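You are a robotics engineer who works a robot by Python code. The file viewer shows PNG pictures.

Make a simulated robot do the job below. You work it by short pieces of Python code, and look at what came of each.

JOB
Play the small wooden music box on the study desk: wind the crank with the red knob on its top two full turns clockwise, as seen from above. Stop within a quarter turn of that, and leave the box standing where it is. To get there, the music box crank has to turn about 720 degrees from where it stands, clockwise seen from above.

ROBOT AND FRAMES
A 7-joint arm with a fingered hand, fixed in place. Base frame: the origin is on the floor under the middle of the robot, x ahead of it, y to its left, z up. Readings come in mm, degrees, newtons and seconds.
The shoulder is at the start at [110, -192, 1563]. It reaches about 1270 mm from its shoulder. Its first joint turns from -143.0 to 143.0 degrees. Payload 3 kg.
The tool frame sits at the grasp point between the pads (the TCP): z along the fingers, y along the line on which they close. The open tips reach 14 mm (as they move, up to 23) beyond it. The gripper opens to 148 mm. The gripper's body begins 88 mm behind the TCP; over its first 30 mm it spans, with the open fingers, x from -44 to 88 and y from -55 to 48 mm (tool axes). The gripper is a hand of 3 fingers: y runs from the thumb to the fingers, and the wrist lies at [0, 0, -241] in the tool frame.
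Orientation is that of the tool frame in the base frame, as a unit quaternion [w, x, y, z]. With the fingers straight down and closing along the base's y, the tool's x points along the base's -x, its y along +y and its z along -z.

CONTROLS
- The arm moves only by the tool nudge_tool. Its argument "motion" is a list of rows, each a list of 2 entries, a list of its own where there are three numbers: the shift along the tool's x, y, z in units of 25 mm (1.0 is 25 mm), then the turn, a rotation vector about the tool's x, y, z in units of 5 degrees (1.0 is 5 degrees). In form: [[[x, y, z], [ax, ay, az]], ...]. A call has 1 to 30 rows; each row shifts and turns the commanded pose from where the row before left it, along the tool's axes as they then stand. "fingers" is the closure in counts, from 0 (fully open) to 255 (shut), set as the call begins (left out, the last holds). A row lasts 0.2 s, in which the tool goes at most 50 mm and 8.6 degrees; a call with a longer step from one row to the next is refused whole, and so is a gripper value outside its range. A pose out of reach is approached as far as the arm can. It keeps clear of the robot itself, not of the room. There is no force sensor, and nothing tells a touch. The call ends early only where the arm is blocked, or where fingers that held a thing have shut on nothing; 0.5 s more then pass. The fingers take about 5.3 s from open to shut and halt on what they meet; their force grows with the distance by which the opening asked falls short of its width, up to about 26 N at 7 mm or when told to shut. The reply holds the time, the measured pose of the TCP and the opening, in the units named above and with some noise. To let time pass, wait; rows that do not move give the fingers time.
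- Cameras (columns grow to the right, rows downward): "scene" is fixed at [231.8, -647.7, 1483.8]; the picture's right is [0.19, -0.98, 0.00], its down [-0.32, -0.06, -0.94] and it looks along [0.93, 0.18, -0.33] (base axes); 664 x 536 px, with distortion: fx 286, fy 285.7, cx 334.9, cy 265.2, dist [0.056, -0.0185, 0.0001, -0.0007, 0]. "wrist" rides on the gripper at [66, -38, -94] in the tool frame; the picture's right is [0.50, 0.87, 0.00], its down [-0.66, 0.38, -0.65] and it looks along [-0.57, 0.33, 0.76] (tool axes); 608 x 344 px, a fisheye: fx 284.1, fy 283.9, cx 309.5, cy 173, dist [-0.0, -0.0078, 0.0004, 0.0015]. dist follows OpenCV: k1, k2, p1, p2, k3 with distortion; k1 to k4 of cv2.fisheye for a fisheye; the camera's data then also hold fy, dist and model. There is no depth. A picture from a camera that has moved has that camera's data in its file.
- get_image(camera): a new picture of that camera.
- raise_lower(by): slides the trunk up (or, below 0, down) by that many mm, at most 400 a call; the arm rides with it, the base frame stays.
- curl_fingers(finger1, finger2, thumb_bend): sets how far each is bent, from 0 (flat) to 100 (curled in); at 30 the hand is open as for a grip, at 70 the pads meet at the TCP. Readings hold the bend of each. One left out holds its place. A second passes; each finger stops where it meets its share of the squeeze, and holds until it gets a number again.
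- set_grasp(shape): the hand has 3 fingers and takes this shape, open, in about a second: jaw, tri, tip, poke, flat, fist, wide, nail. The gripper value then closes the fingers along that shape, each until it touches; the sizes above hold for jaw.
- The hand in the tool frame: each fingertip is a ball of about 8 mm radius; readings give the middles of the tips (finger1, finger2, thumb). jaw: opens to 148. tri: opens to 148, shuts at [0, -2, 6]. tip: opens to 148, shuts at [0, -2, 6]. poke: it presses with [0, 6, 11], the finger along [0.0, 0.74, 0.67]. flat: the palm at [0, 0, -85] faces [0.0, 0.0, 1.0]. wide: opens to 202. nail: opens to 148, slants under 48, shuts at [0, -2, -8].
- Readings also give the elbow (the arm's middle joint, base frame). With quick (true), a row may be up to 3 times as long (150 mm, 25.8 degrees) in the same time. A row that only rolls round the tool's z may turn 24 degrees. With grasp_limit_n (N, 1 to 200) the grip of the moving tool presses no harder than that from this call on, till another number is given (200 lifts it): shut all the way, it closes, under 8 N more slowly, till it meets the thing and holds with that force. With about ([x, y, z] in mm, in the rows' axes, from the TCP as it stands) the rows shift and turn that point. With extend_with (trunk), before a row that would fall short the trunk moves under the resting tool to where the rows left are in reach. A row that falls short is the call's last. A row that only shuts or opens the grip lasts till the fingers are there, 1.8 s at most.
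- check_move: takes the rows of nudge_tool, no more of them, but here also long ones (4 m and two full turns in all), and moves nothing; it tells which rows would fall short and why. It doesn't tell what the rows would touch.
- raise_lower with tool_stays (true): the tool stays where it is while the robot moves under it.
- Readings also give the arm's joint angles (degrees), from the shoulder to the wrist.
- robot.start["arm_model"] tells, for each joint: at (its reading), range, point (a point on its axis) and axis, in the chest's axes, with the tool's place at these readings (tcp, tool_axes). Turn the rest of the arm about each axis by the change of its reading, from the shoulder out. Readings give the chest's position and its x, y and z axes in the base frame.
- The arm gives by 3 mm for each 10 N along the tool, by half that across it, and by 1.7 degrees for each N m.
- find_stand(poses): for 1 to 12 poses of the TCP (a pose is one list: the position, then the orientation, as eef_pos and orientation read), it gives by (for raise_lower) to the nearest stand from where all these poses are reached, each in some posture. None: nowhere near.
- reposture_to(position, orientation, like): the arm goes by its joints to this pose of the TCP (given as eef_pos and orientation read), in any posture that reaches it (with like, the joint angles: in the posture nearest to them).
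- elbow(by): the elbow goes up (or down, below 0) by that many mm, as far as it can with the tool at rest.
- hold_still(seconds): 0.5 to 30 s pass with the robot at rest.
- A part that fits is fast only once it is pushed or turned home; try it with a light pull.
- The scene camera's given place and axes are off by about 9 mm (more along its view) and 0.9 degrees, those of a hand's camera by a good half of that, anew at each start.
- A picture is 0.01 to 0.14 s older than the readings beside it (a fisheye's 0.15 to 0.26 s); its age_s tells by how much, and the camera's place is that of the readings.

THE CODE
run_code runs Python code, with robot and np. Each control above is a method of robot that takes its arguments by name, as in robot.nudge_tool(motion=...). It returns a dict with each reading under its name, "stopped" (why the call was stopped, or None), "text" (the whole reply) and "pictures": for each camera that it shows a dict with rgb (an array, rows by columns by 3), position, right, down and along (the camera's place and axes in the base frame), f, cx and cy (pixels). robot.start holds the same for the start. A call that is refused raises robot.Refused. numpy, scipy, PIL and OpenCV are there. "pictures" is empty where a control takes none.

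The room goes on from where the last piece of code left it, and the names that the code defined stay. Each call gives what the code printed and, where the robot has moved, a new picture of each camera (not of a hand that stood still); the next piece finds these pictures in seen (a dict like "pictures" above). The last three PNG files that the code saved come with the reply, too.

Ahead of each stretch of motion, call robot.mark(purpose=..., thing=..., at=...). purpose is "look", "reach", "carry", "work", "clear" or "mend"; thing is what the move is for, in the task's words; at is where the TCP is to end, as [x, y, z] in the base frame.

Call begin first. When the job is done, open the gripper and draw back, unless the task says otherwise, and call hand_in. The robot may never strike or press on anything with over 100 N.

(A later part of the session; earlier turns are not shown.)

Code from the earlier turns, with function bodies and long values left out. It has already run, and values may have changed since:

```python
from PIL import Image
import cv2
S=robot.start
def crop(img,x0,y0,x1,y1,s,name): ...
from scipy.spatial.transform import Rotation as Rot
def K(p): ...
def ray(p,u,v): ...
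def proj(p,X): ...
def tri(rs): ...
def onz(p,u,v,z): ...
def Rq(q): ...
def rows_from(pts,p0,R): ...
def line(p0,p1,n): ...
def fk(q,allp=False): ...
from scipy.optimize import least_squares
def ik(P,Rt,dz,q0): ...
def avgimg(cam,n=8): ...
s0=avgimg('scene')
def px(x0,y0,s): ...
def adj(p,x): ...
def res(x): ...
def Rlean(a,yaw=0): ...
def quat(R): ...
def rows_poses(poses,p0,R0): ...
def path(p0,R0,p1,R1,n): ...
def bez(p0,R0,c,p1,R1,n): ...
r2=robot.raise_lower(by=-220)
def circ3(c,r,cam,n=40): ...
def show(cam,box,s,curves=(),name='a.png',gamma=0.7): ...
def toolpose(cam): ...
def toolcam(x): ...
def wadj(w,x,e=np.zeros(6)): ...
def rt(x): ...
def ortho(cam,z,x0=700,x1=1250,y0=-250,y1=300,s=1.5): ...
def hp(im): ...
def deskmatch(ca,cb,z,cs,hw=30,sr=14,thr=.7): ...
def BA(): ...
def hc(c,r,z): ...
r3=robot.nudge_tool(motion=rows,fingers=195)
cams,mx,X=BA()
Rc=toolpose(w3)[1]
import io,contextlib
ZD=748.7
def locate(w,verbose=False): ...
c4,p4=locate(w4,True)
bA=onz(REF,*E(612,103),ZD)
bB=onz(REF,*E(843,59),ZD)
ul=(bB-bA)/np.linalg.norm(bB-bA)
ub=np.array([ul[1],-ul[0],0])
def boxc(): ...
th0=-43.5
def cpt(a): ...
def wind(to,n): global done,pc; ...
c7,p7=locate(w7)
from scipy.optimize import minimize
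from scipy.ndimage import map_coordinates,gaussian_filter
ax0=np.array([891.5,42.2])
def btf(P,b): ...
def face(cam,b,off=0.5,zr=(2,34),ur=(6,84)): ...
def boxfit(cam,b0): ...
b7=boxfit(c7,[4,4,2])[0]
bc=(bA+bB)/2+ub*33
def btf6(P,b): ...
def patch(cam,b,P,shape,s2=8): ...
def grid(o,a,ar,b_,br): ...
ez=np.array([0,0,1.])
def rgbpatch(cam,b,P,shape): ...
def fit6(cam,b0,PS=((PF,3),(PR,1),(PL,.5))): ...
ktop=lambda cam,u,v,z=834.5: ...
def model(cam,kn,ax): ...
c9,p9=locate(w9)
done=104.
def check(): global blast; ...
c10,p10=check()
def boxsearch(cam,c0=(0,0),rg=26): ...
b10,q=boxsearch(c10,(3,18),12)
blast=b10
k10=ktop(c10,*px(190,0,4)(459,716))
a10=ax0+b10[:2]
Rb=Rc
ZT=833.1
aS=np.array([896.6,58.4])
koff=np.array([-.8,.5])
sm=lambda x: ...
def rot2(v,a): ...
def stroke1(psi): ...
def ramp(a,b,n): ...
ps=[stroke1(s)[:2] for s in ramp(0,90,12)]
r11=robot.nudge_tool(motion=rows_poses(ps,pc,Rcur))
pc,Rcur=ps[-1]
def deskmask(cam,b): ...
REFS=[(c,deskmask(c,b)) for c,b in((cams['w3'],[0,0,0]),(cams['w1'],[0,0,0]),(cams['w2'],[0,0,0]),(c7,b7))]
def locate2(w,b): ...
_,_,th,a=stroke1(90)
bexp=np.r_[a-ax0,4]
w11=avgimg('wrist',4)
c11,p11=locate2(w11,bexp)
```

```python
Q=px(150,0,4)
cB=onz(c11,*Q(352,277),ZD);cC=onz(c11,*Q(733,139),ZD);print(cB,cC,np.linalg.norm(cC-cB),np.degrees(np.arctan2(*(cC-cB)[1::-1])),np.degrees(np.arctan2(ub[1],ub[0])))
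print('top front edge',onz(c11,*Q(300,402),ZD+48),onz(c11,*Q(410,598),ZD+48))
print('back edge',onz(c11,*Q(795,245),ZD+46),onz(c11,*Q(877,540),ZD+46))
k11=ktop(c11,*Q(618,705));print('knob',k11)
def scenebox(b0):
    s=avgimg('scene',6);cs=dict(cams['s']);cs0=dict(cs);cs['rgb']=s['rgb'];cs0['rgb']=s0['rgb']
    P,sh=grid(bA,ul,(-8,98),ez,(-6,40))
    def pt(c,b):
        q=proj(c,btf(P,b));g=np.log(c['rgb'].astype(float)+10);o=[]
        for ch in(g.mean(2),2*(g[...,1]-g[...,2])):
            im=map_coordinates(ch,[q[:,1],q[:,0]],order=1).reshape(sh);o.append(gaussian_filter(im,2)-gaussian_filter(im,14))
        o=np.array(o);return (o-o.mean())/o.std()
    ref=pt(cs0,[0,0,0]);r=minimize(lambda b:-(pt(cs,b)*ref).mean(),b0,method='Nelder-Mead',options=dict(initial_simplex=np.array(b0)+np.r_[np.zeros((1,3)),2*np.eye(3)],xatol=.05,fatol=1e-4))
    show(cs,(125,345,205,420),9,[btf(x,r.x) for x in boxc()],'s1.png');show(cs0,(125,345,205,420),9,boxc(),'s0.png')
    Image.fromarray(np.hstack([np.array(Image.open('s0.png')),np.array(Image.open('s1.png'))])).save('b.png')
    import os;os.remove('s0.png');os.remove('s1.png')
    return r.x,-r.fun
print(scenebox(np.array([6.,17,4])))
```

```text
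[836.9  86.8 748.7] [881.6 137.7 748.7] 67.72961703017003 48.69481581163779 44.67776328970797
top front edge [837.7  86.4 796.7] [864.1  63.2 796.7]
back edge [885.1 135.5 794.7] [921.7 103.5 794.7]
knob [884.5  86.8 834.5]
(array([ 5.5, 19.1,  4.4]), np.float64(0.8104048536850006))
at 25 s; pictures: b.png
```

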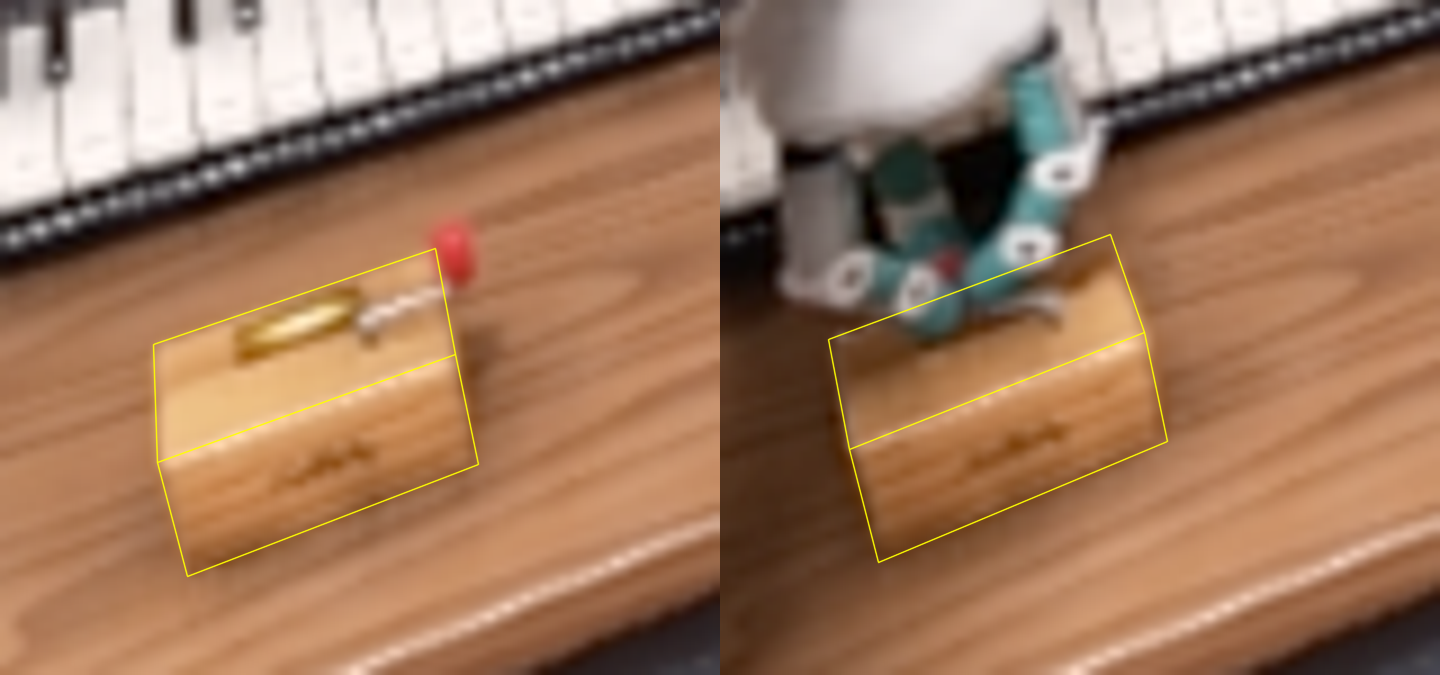

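```python
DM=np.array([2.,.8]);axT=ax0-DM;aS=np.array([895.7,59.4])
def stroke1b(adv):
    psi=90+adv*136/166-6*np.sin(np.pi*adv/166);R=Rb*Rot.from_euler('z',psi,degrees=True)
    th=-243.5-adv;a=aS+(axT-aS)*sm((adv-95)/71);k=a+rot2([30,0],th)
    return np.r_[k-R.apply([3.0,-.65,6])[:2],ZT],R,th,a
ps=[stroke1b(s)[:2] for s in ramp(0,166,21)];rows=rows_poses(ps,pc,Rcur);print(max(np.linalg.norm(r[1]) for r in rows)*5)
ck=robot.check_move(motion=rows)['text'];print(ck);assert ck.startswith('every')
robot.mark(purpose='work',thing='music box crank',at=[float(v) for v in ps[-1][0]])
r12=robot.nudge_tool(motion=rows);pc,Rcur=ps[-1];print(r12['text'],r12['stopped'],pc)
sb=max([scenebox(np.array(b)) for b in ([5.,14,4],[0,0,0.],[2.,6,3])],key=lambda r:r[1]);sb=scenebox(sb[0]);print(sb)
w12=avgimg('wrist',4);c12,p12=locate2(w12,sb[0]);print(p12)
a=ax0+sb[0][:2]
show(c12,(150,0,480,280),4,model(c12,a+rot2([30,0],-409.5),a)+[btf(x,sb[0]) for x in boxc()],'a.png')
```

```text
7.690416105010023
every row is in reach
fingertips at the last pose, as now bent (base frame): [[909.0, 7.0, 828.0], [897.0, 22.0, 829.0], [915.0, 29.0, 828.0]]
time_s: 30.0
eef_pos: [904.3, 20.3, 836.0]
orientation: [-0.02, 0.92, -0.391, 0.018]
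width: 6.7
shape: jaw
bend: [67.0, 70.0, 68.0]
fingertips: [[13.0, 5.7, 6.6], [-6.9, 5.3, 5.0], [0.0, -12.1, 5.7]]
joint angles: [3.0, 36.7, -13.5, -9.0, 9.6, -23.0, 155.6]
elbow: [669.0, -63.0, 1249.7]
joints allow a turn about the tool's z of: [10.0, -330.0]
trunk travel left (down, up): [-461.0, 429.0]
chest position: [3.7, -0.8, 1255.0]
chest axes: [[1.0, -0.0001, -0.0026], [0.0001, 1.0, 0.0008], [0.0026, -0.0008, 1.0]] None [906.1  20.2 833.1]
(array([ 2. ,  2.1, 12.8]), np.float64(0.23121852063949144))
n 49 med 0.09 [3.4, 0.7, 1.16, 0.12, -0.04, 0.03]
[909.1  20.2 835.6]
at 30 s; pictures: scene, wrist, b.png, a.png
```

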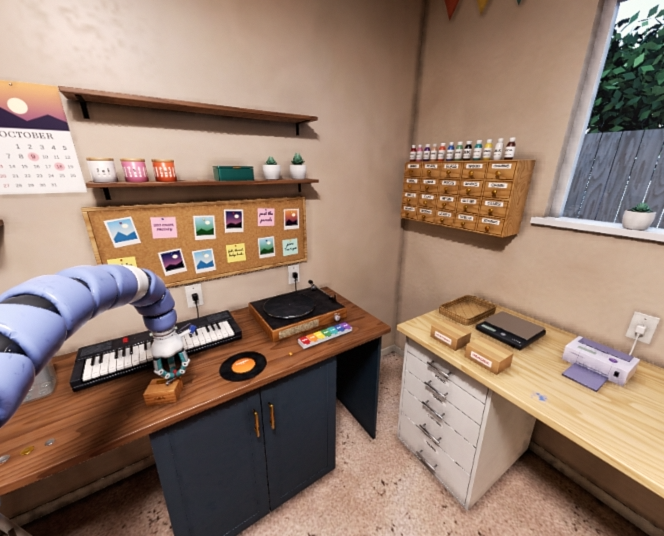

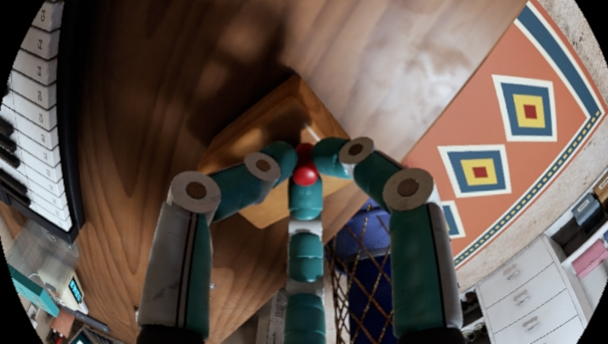

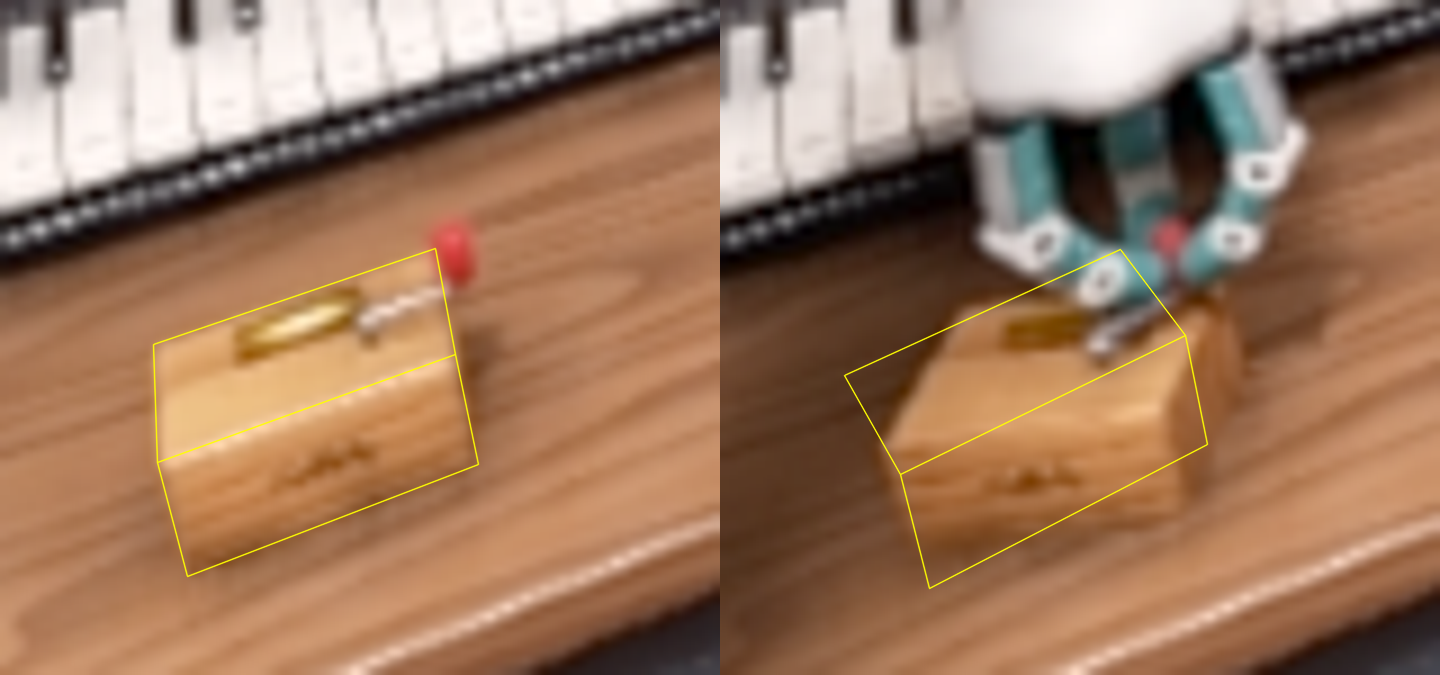

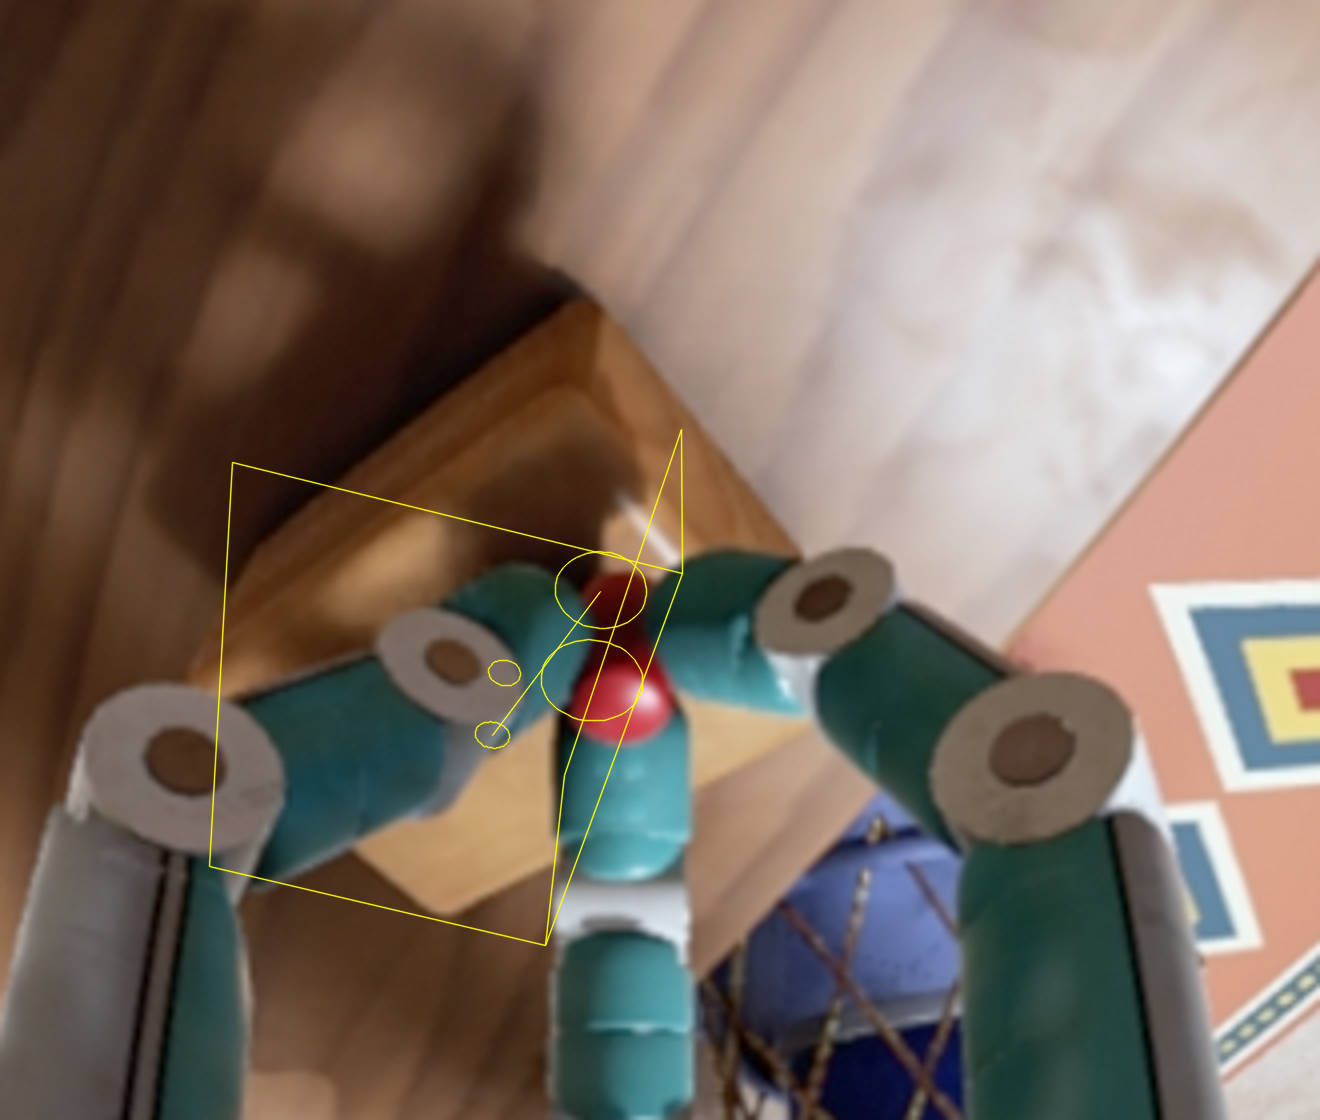

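```python
sb=max([scenebox(np.array(b)) for b in ([-5.,-5,-30],[-3,-8,-35.],[-8.,-6,-26])],key=lambda r:r[1]);sb=scenebox(sb[0]);print(sb)
Q=px(150,0,4)
cA=onz(c12,*Q(592,292),ZD);cD=onz(c12,*Q(250,556),ZD);print(cA,cD,np.linalg.norm(cD-cA),np.degrees(np.arctan2(*(cD-cA)[1::-1]))-44.7)
cF=onz(c12,*Q(800,556),ZD);print(cF,np.degrees(np.arctan2(*(cF-cA)[1::-1]))-134.7)
print('top far corner',onz(c12,*Q(440,920),ZD+48),'edge',onz(c12,*Q(808,728),ZD+48),onz(c12,*Q(352,850),ZD+48))
k12=ktop(c12,*Q(621,704),z=836);print('knob',k12,ktop(c12,*Q(621,704)))
def boxall():
    up=ez*49;W=ub*67;return [np.array([bA,bB,bB+W,bA+W,bA]),np.array([bA,bB,bB+W,bA+W,bA])+up]+[np.array([p,p+up]) for p in(bA,bB,bB+W,bA+W)]
a=ax0+sb[0][:2]
show(c12,(150,0,480,280),4,model(c12,k12[:2],a)+[btf(x,sb[0]) for x in boxall()],'a.png')
print('centre shift',btf(bc,sb[0])-bc)
```

```text
(array([-13.2,  -4.9, -23.6]), np.float64(0.48221673168003504))
[933.   20.7 748.7] [901.5 105.1 748.7] 90.0837437884614 65.76565081826112
[870.5  -2.4 748.7] -294.42803752654356
top far corner [837.5  80.  796.7] edge [867.4   1.2 796.7] [860.   88.5 796.7]
knob [910.   18.7 836. ] [908.8  19.2 834.5]
centre shift [[-3.8 -4.5  0. ]]
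at 30 s; pictures: b.png, a.png
```

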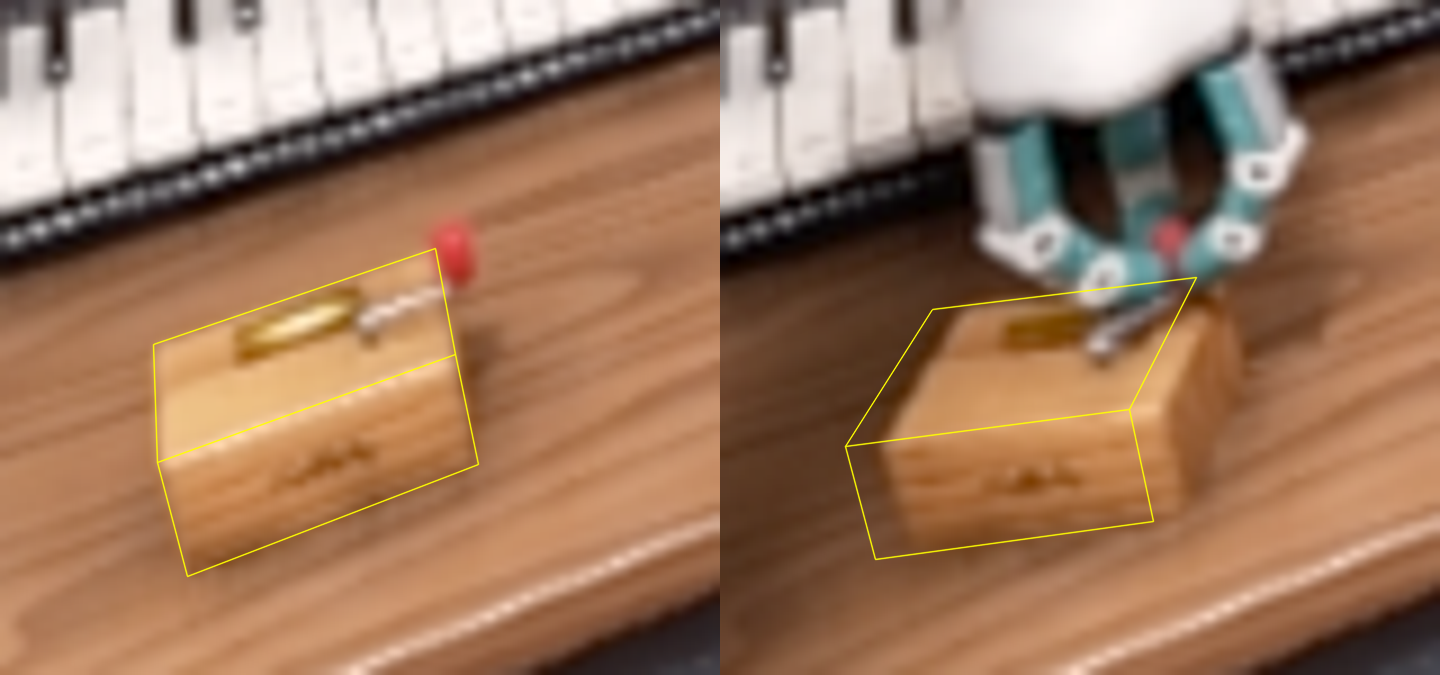

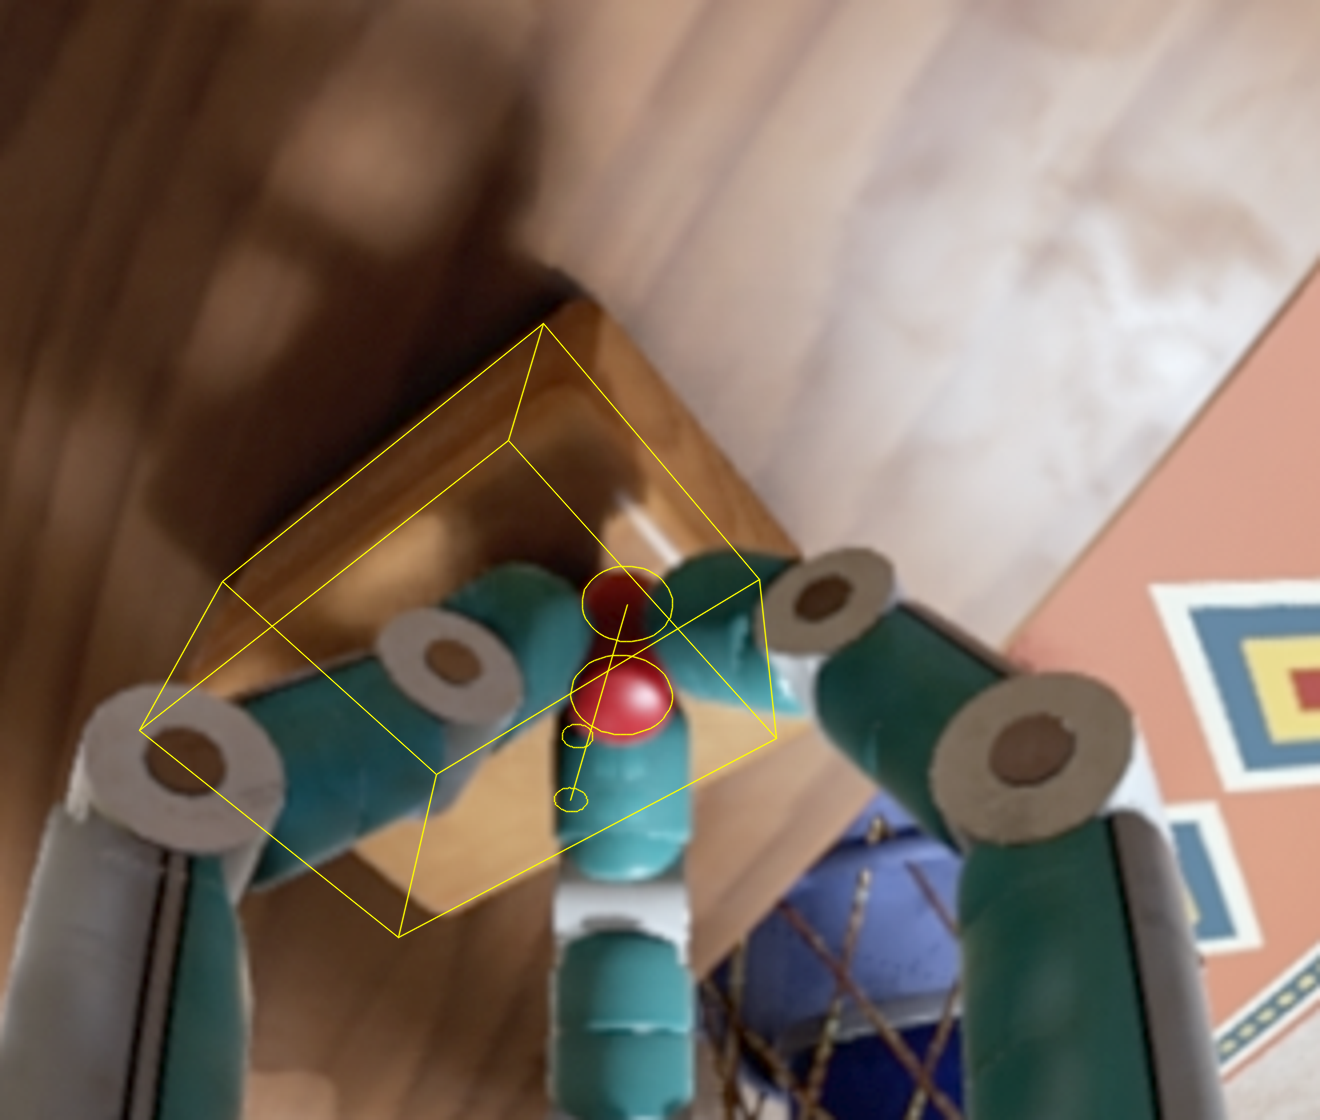

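```python
piv=pc+np.array([837.5-909.1,80-20.2,0])
def swing(a): Rz=Rot.from_euler('z',a,degrees=True);return piv+Rz.apply(pc-piv),Rz*Rcur
ps=[swing(a) for a in ramp(0,22,8)];rows=rows_poses(ps,pc,Rcur)
ck=robot.check_move(motion=rows)['text'];print(ck);assert ck.startswith('every')
robot.mark(purpose='mend',thing='music box',at=[float(v) for v in ps[-1][0]])
r13=robot.nudge_tool(motion=rows);pc,Rcur=ps[-1];print(r13['text'],r13['stopped'],pc)
sb=max([scenebox(np.array(b)) for b in ([5.,5,-2],[0,0,-8.],[-4.,-6,-15],[8,0,-5.])],key=lambda r:r[1]);sb=scenebox(sb[0]);print(sb)
w13=avgimg('wrist',4);c13,p13=locate2(w13,sb[0]);print(p13)
a=ax0+sb[0][:2]
show(c13,(150,0,480,280),4,model(c13,a+rot2([30,0],5),a)+[btf(x,sb[0]) for x in boxall()],'a.png')
tc=toolcam(mx)
for uv,rr in(((135.5,116),S),((168,131),r2),((233.7,154.3),r3)):
    o,d=ray(tc,*uv);j=o+d*(9.5-o[0])/d[0];t=np.array(rr['fingertips'][2]);print(t,j,np.degrees(np.arctan2(t[1]-j[1],t[2]-j[2])))
```

```text
every row is in reach
fingertips at the last pose, as now bent (base frame): [[933.0, 41.0, 828.0], [915.0, 50.0, 829.0], [928.0, 63.0, 829.0]]
time_s: 32.1
eef_pos: [924.4, 51.8, 833.8]
orientation: [-0.023, 0.977, -0.211, 0.016]
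width: 5.9
shape: jaw
bend: [67.0, 70.0, 69.0]
fingertips: [[10.8, 6.6, 6.0], [-8.5, 3.3, 5.4], [1.0, -11.0, 5.8]]
joint angles: [2.0, 31.0, -12.5, 0.0, 2.2, -29.9, 137.3]
elbow: [669.8, -58.5, 1172.4]
joints allow a turn about the tool's z of: [40.0, -300.0]
trunk travel left (down, up): [-457.0, 433.0]
chest position: [2.5, -0.1, 1255.3]
chest axes: [[1.0, -0.0002, -0.0025], [0.0002, 1.0, 0.0008], [0.0025, -0.0008, 1.0]] None [923.3  51.4 833.1]
(array([ 7.3, 10.8, -3.8]), np.float64(0.8134382444375883))
n 115 med 0.1 [4.9, 1.35, 1.07, 0.11, 0.02, -0.03]
[928.5  52.8 834.5]
[  0.6 -81.3   5.9] [  9.5 -76.3 -17.6] -11.948079761153618
[ -0.1 -62.1   6.5] [  9.5 -61.7 -18.1] -0.9463497679797671
[ -0.2 -25.2   6.3] [  9.5 -34.9 -15.8] 23.815695435344814
at 32 s; pictures: scene, wrist, b.png, a.png
```

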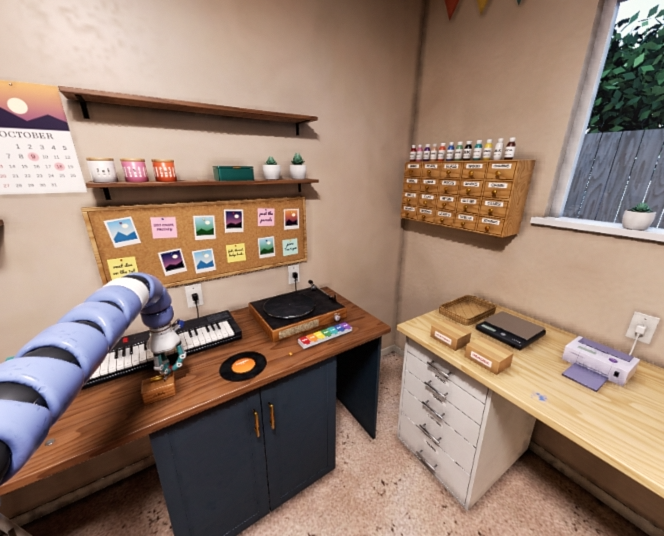

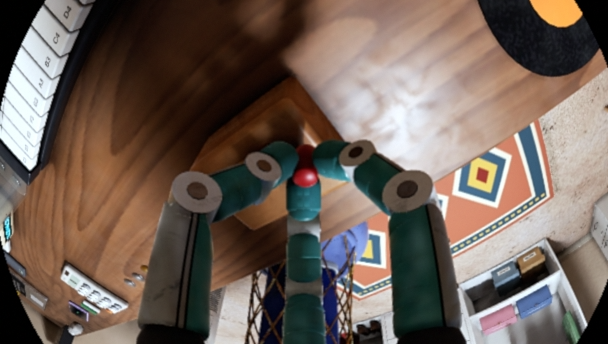

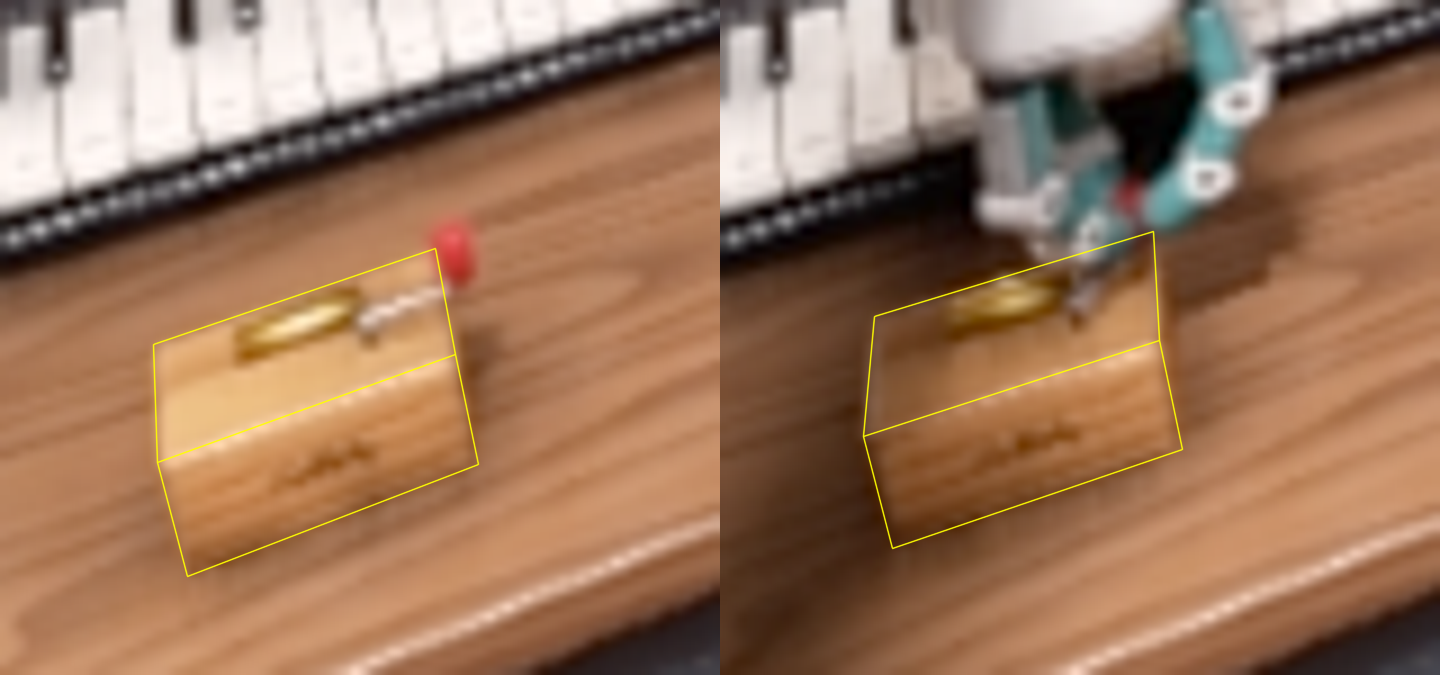

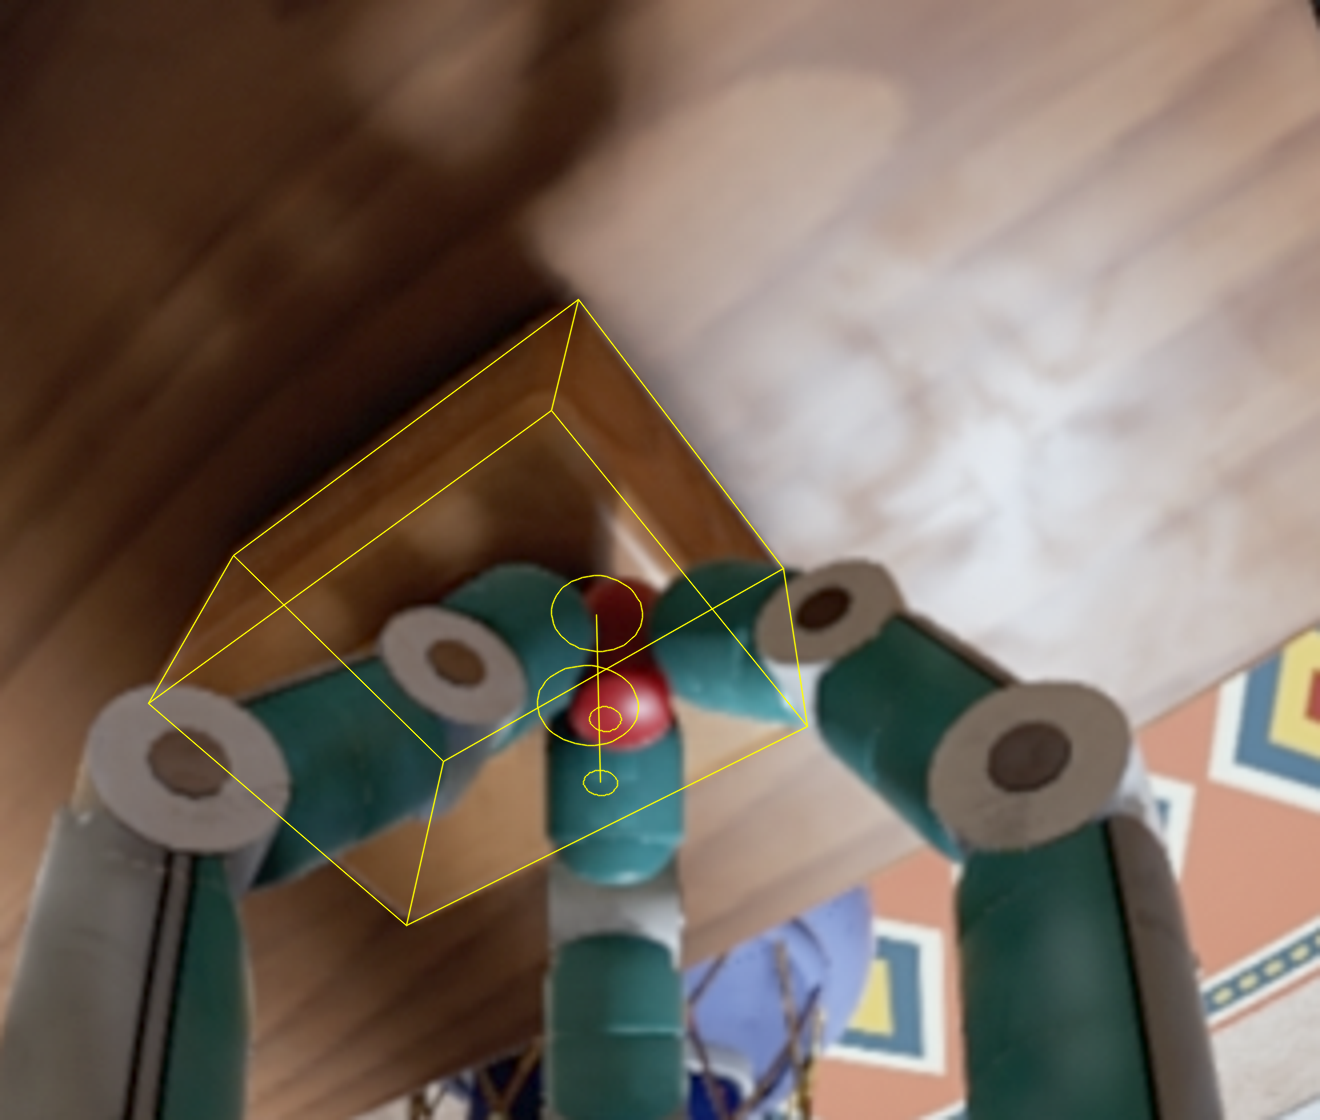

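```python
DM=np.array([2.2,1.1]);aT=ax0+np.array([7.3,10.6])-DM;RHO=36.;ZP=826.5
RP=Rb*Rot.from_euler('z',163,degrees=True);TH=np.array([0,-58.8,6.])
def ppose(phi): return np.r_[aT+rot2([RHO,0],phi),ZP]-RP.apply(TH)
phi=-331.;tgt=ppose(phi);print(tgt)
p0=pc-[0,0,1.0]
ps=[(p0,Rcur)]*3+path(p0,Rcur,tgt,RP,16);rows=rows_poses(ps,pc,Rcur)
ck=robot.check_move(motion=rows_poses(ps[::3]+[(ppose(f),RP) for f in np.linspace(phi,-746,20)],pc,Rcur))['text'];print(ck);assert ck.startswith('every')
robot.mark(purpose='reach',thing='red knob of the music box crank',at=[float(v) for v in tgt])
r14=robot.nudge_tool(motion=rows,fingers=80,grasp_limit_n=10);pc,Rcur=ps[-1];print(r14['text'],r14['stopped'],pc)
def check2(r,th):
    global sb
    sb=scenebox(sb[0]);print('box',sb)
    w=avgimg('wrist',4);c,p=locate2(w,sb[0]);a=ax0+sb[0][:2];t=Rcur.apply(r['fingertips'][2])+p;print('seen',p,'thumb',t,'rho',np.linalg.norm(t[:2]-a),np.degrees(np.arctan2(*(t[:2]-a)[::-1])))
    show(c,(40,0,340,250),4,model(c,a+rot2([30,0],th),a)+[btf(x,sb[0]) for x in boxall()],'a.png');return c,p
c14,p14=check2(r14,-363)
```

```text
[945.1  12.8 832.3]
every row is in reach
fingertips at the last pose, as now bent (base frame): [[958.0, -24.0, 828.0], [939.0, -27.0, 828.0], [943.0, -10.0, 828.0]]
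time_s: 36.6
eef_pos: [944.7, 13.6, 832.8]
orientation: [-0.007, 0.989, 0.148, 0.025]
width: 100.6
shape: jaw
bend: [42.0, 43.0, 43.0]
fingertips: [[51.3, 30.0, 5.6], [-50.9, 29.4, 6.2], [-1.2, -58.5, 5.7]]
joint angles: [-3.7, 30.5, -6.9, 0.7, 0.7, -30.4, 90.4]
elbow: [681.4, -67.2, 1164.4]
joints allow a turn about the tool's z of: [90.0, -260.0]
trunk travel left (down, up): [-457.0, 433.0]
chest position: [2.4, 0.1, 1255.3]
chest axes: [[1.0, 0.0, -0.0025], [0.0, 1.0, 0.0006], [0.0025, -0.0006, 1.0]] None [945.1  12.8 832.3]
box (array([ 7.5, 10.7, -4.1]), np.float64(0.8034230680189709))
n 141 med 0.1 [3.12, 1.05, 0.76, -0.02, -0.44, -0.22]
seen [949.   14.8 833.1] thumb [930.9  70.4 827.5] rho 36.38427180629448 28.750550401070445
at 37 s; pictures: scene, wrist, b.png, a.png
```

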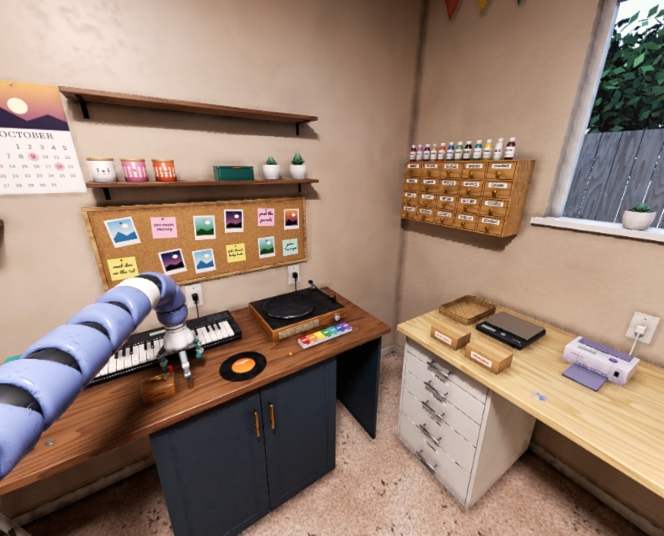

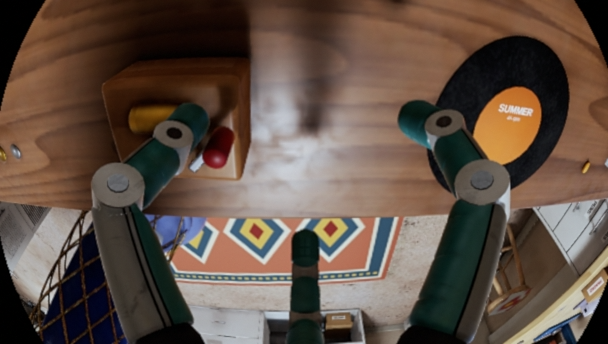

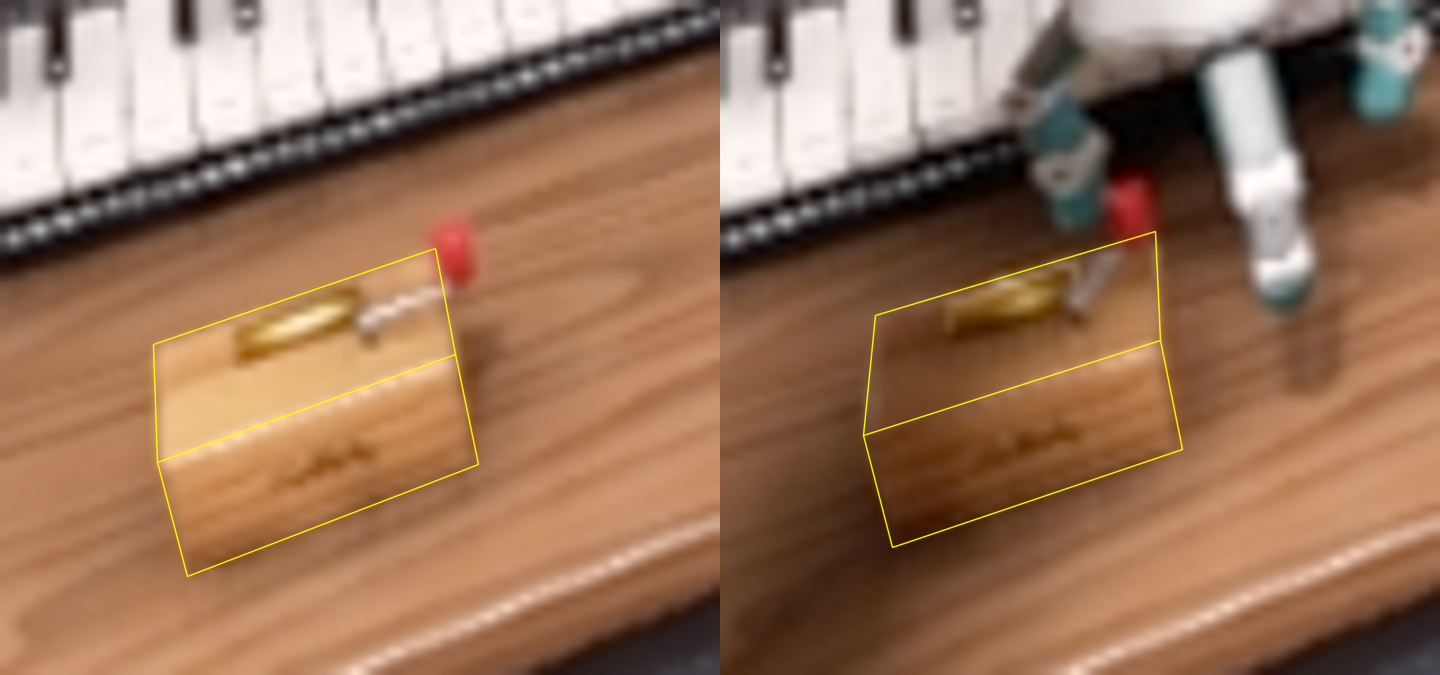

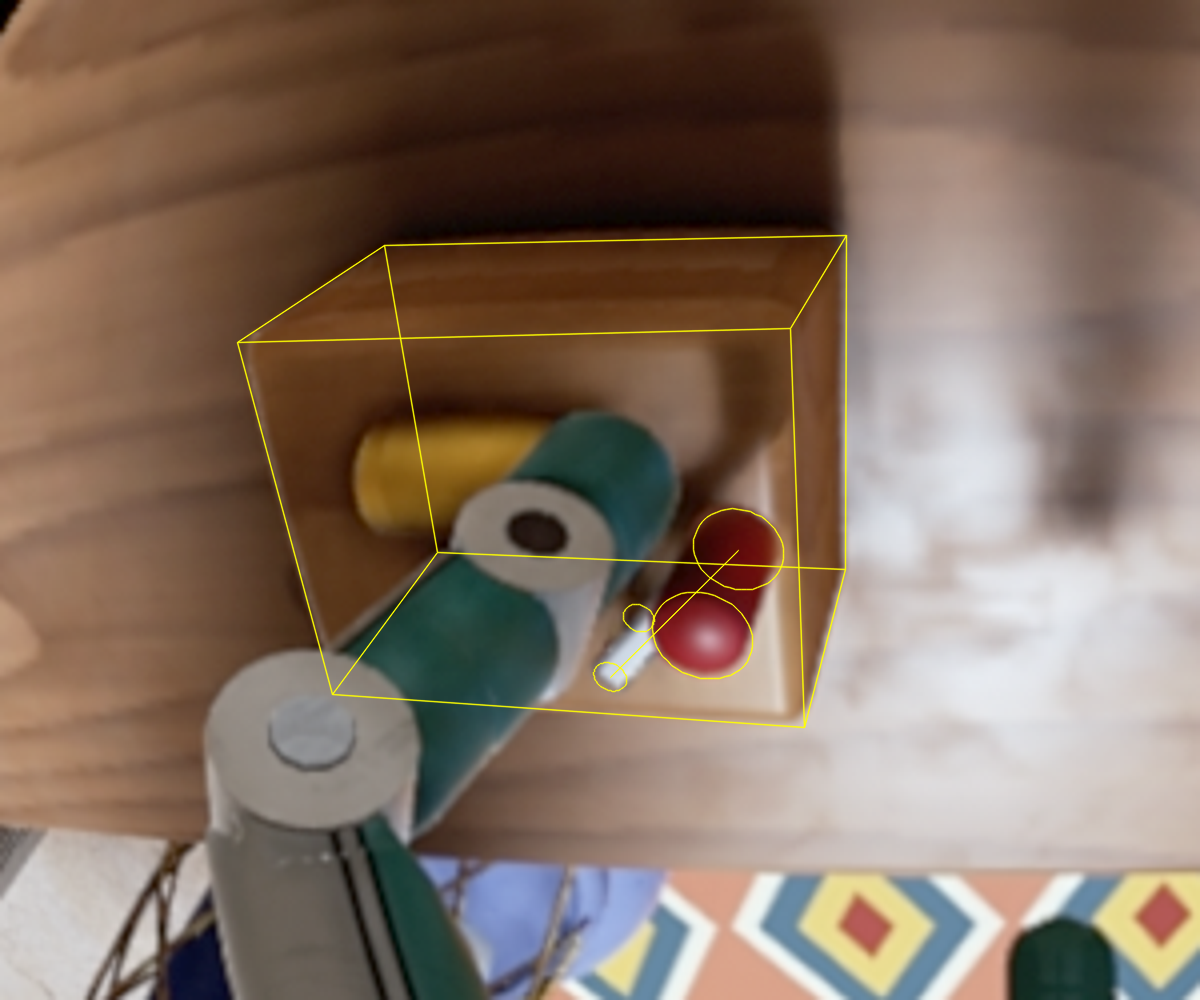

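```python
def push(to,n):
    global pc,Rcur,phi
    ps=[(ppose(f),RP) for f in ramp(phi,to,n)]
    robot.mark(purpose='work',thing='music box crank',at=[float(v) for v in ps[-1][0]])
    r=robot.nudge_tool(motion=rows_poses(ps,pc,Rcur));pc,Rcur=ps[-1];phi=to;print(r['text'],r['stopped'],pc);return r
r15=push(-421,10);c15,p15=check2(r15,phi-21.5)
```

```text
time_s: 39.1
eef_pos: [932.4, -36.5, 834.8]
orientation: [-0.005, 0.989, 0.148, 0.027]
width: 100.8
shape: jaw
bend: [42.0, 43.0, 43.0]
fingertips: [[51.3, 30.0, 5.6], [-50.9, 29.4, 6.2], [-1.0, -59.1, 6.0]]
joint angles: [9.9, 34.3, -14.6, -5.2, 6.5, -25.8, 90.6]
elbow: [680.2, -118.0, 1213.5]
joints allow a turn about the tool's z of: [90.0, -260.0]
trunk travel left (down, up): [-457.0, 433.0]
chest position: [2.4, -0.4, 1255.4]
chest axes: [[1.0, 0.0004, -0.0025], [-0.0004, 1.0, 0.0011], [0.0025, -0.0011, 1.0]] None [931.  -36.1 832.3]
box (array([ 7.6, 10.8, -3.6]), np.float64(0.5651596836706895))
n 37 med 0.07 [2.01, 3.68, 0.3, 0.03, -0.01, -0.02]
seen [934.3 -33.3 833.2] thumb [916.2  23.  827.4] rho 34.496015493553365 -60.29255723239704
at 39 s; pictures: scene, wrist, b.png, a.png
```

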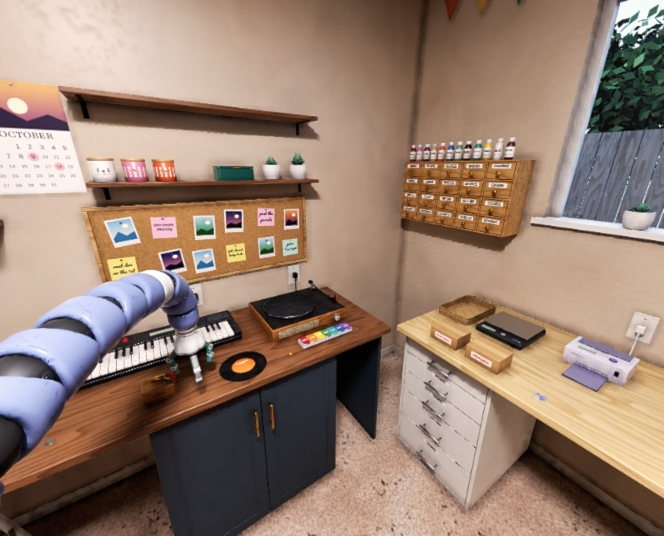

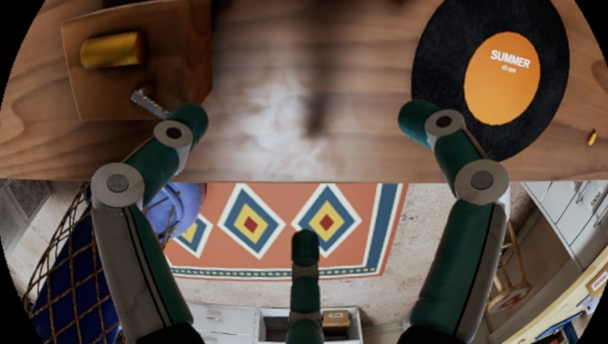

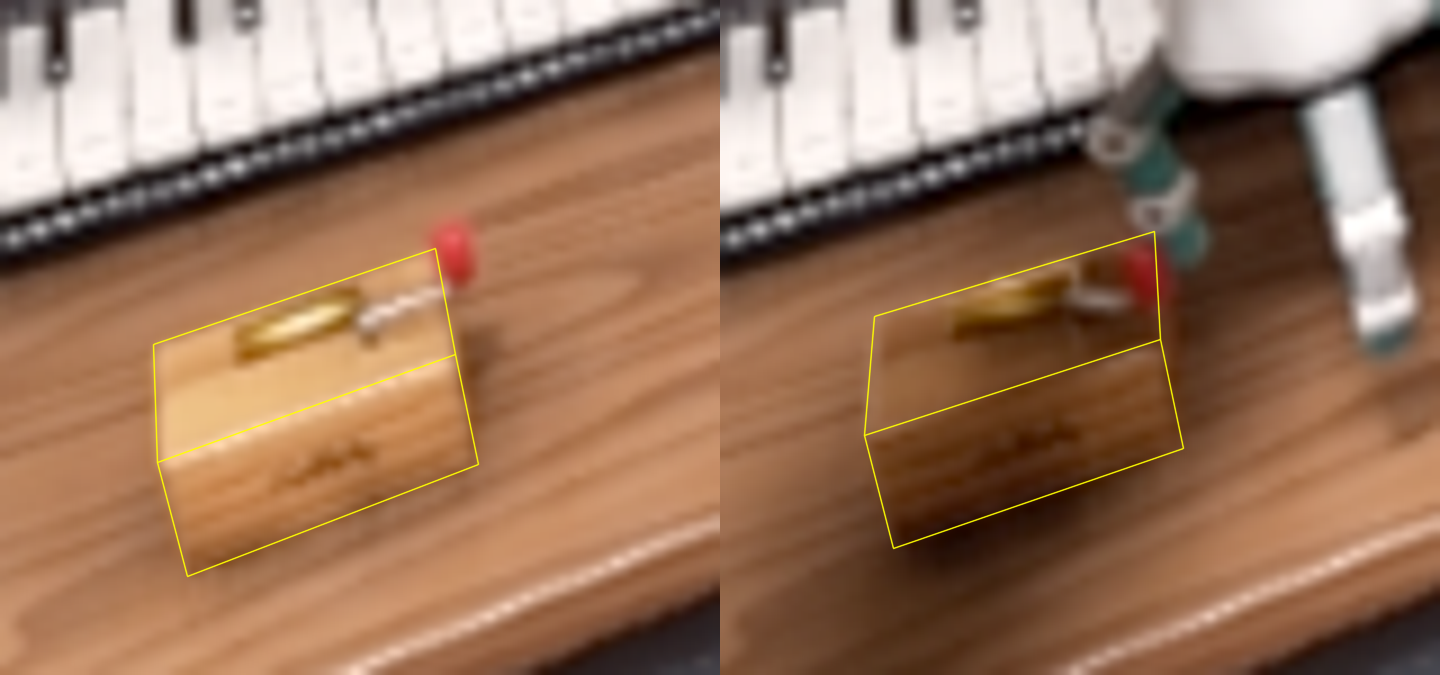

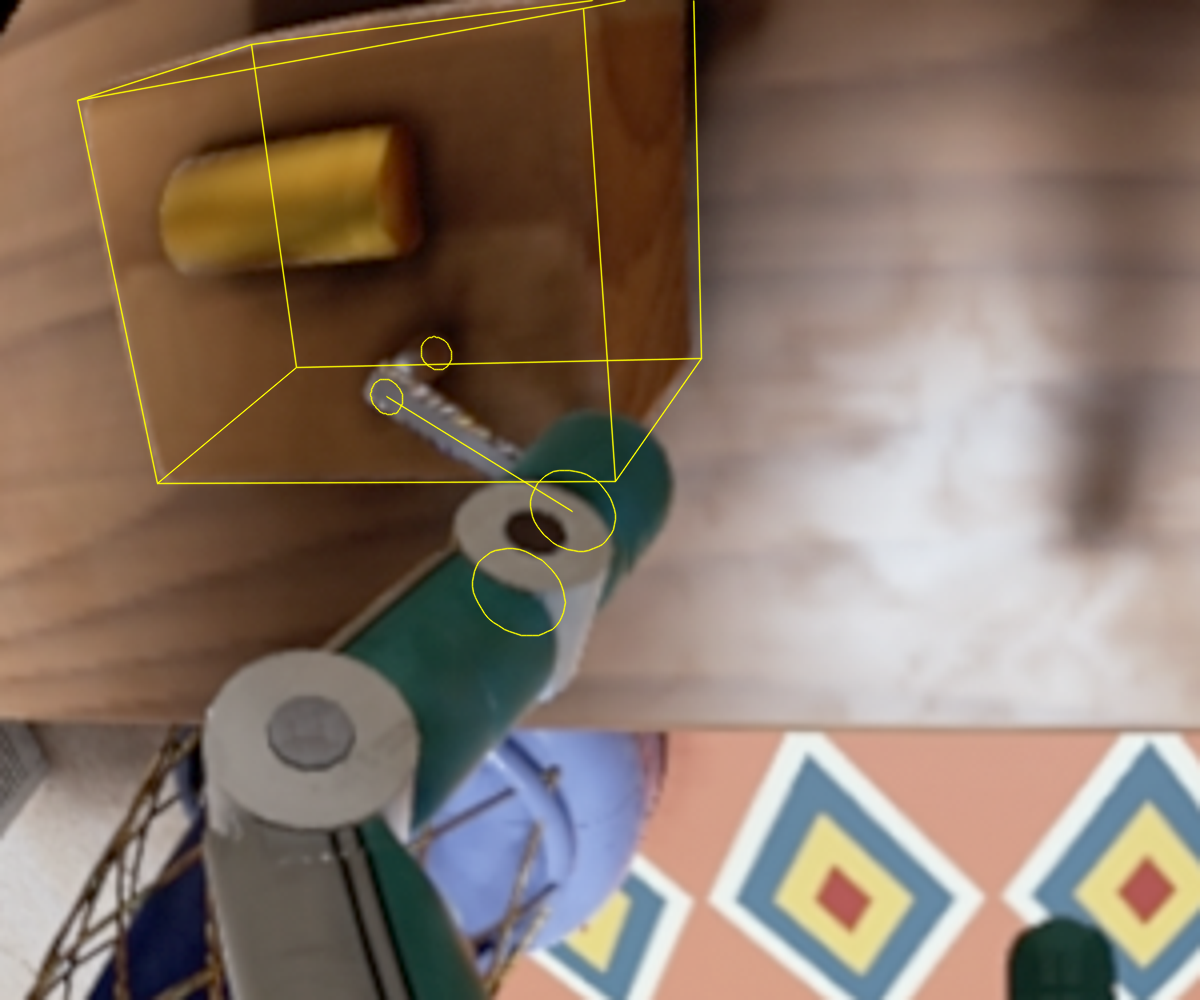

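```python
r16=push(-595,18);c16,p16=check2(r16,phi-21.5)
```

```text
time_s: 43.3
eef_pos: [891.8, 25.4, 834.1]
orientation: [-0.006, 0.989, 0.148, 0.026]
width: 100.8
shape: jaw
bend: [42.0, 43.0, 43.0]
fingertips: [[51.3, 30.0, 5.6], [-50.9, 29.4, 6.2], [-1.0, -59.1, 6.0]]
joint angles: [20.2, 31.9, -24.3, -0.8, 4.0, -29.2, 101.3]
elbow: [648.9, -103.1, 1181.5]
joints allow a turn about the tool's z of: [80.0, -270.0]
trunk travel left (down, up): [-457.0, 433.0]
chest position: [3.1, -1.3, 1252.5]
chest axes: [[1.0, -0.0002, -0.0024], [0.0002, 1.0, 0.0009], [0.0024, -0.0009, 1.0]] None [892.9  24.9 832.3]
box (array([ 7.3, 10.6, -4.4]), np.float64(0.48427741925427764))
n 102 med 0.1 [2.23, 1.72, 0.82, 0.13, 0.02, -0.0]
seen [895.1  27.9 833.2] thumb [877.1  84.2 827.3] rho 38.15682783706764 124.61980874308914
at 43 s; pictures: scene, wrist, b.png, a.png
```

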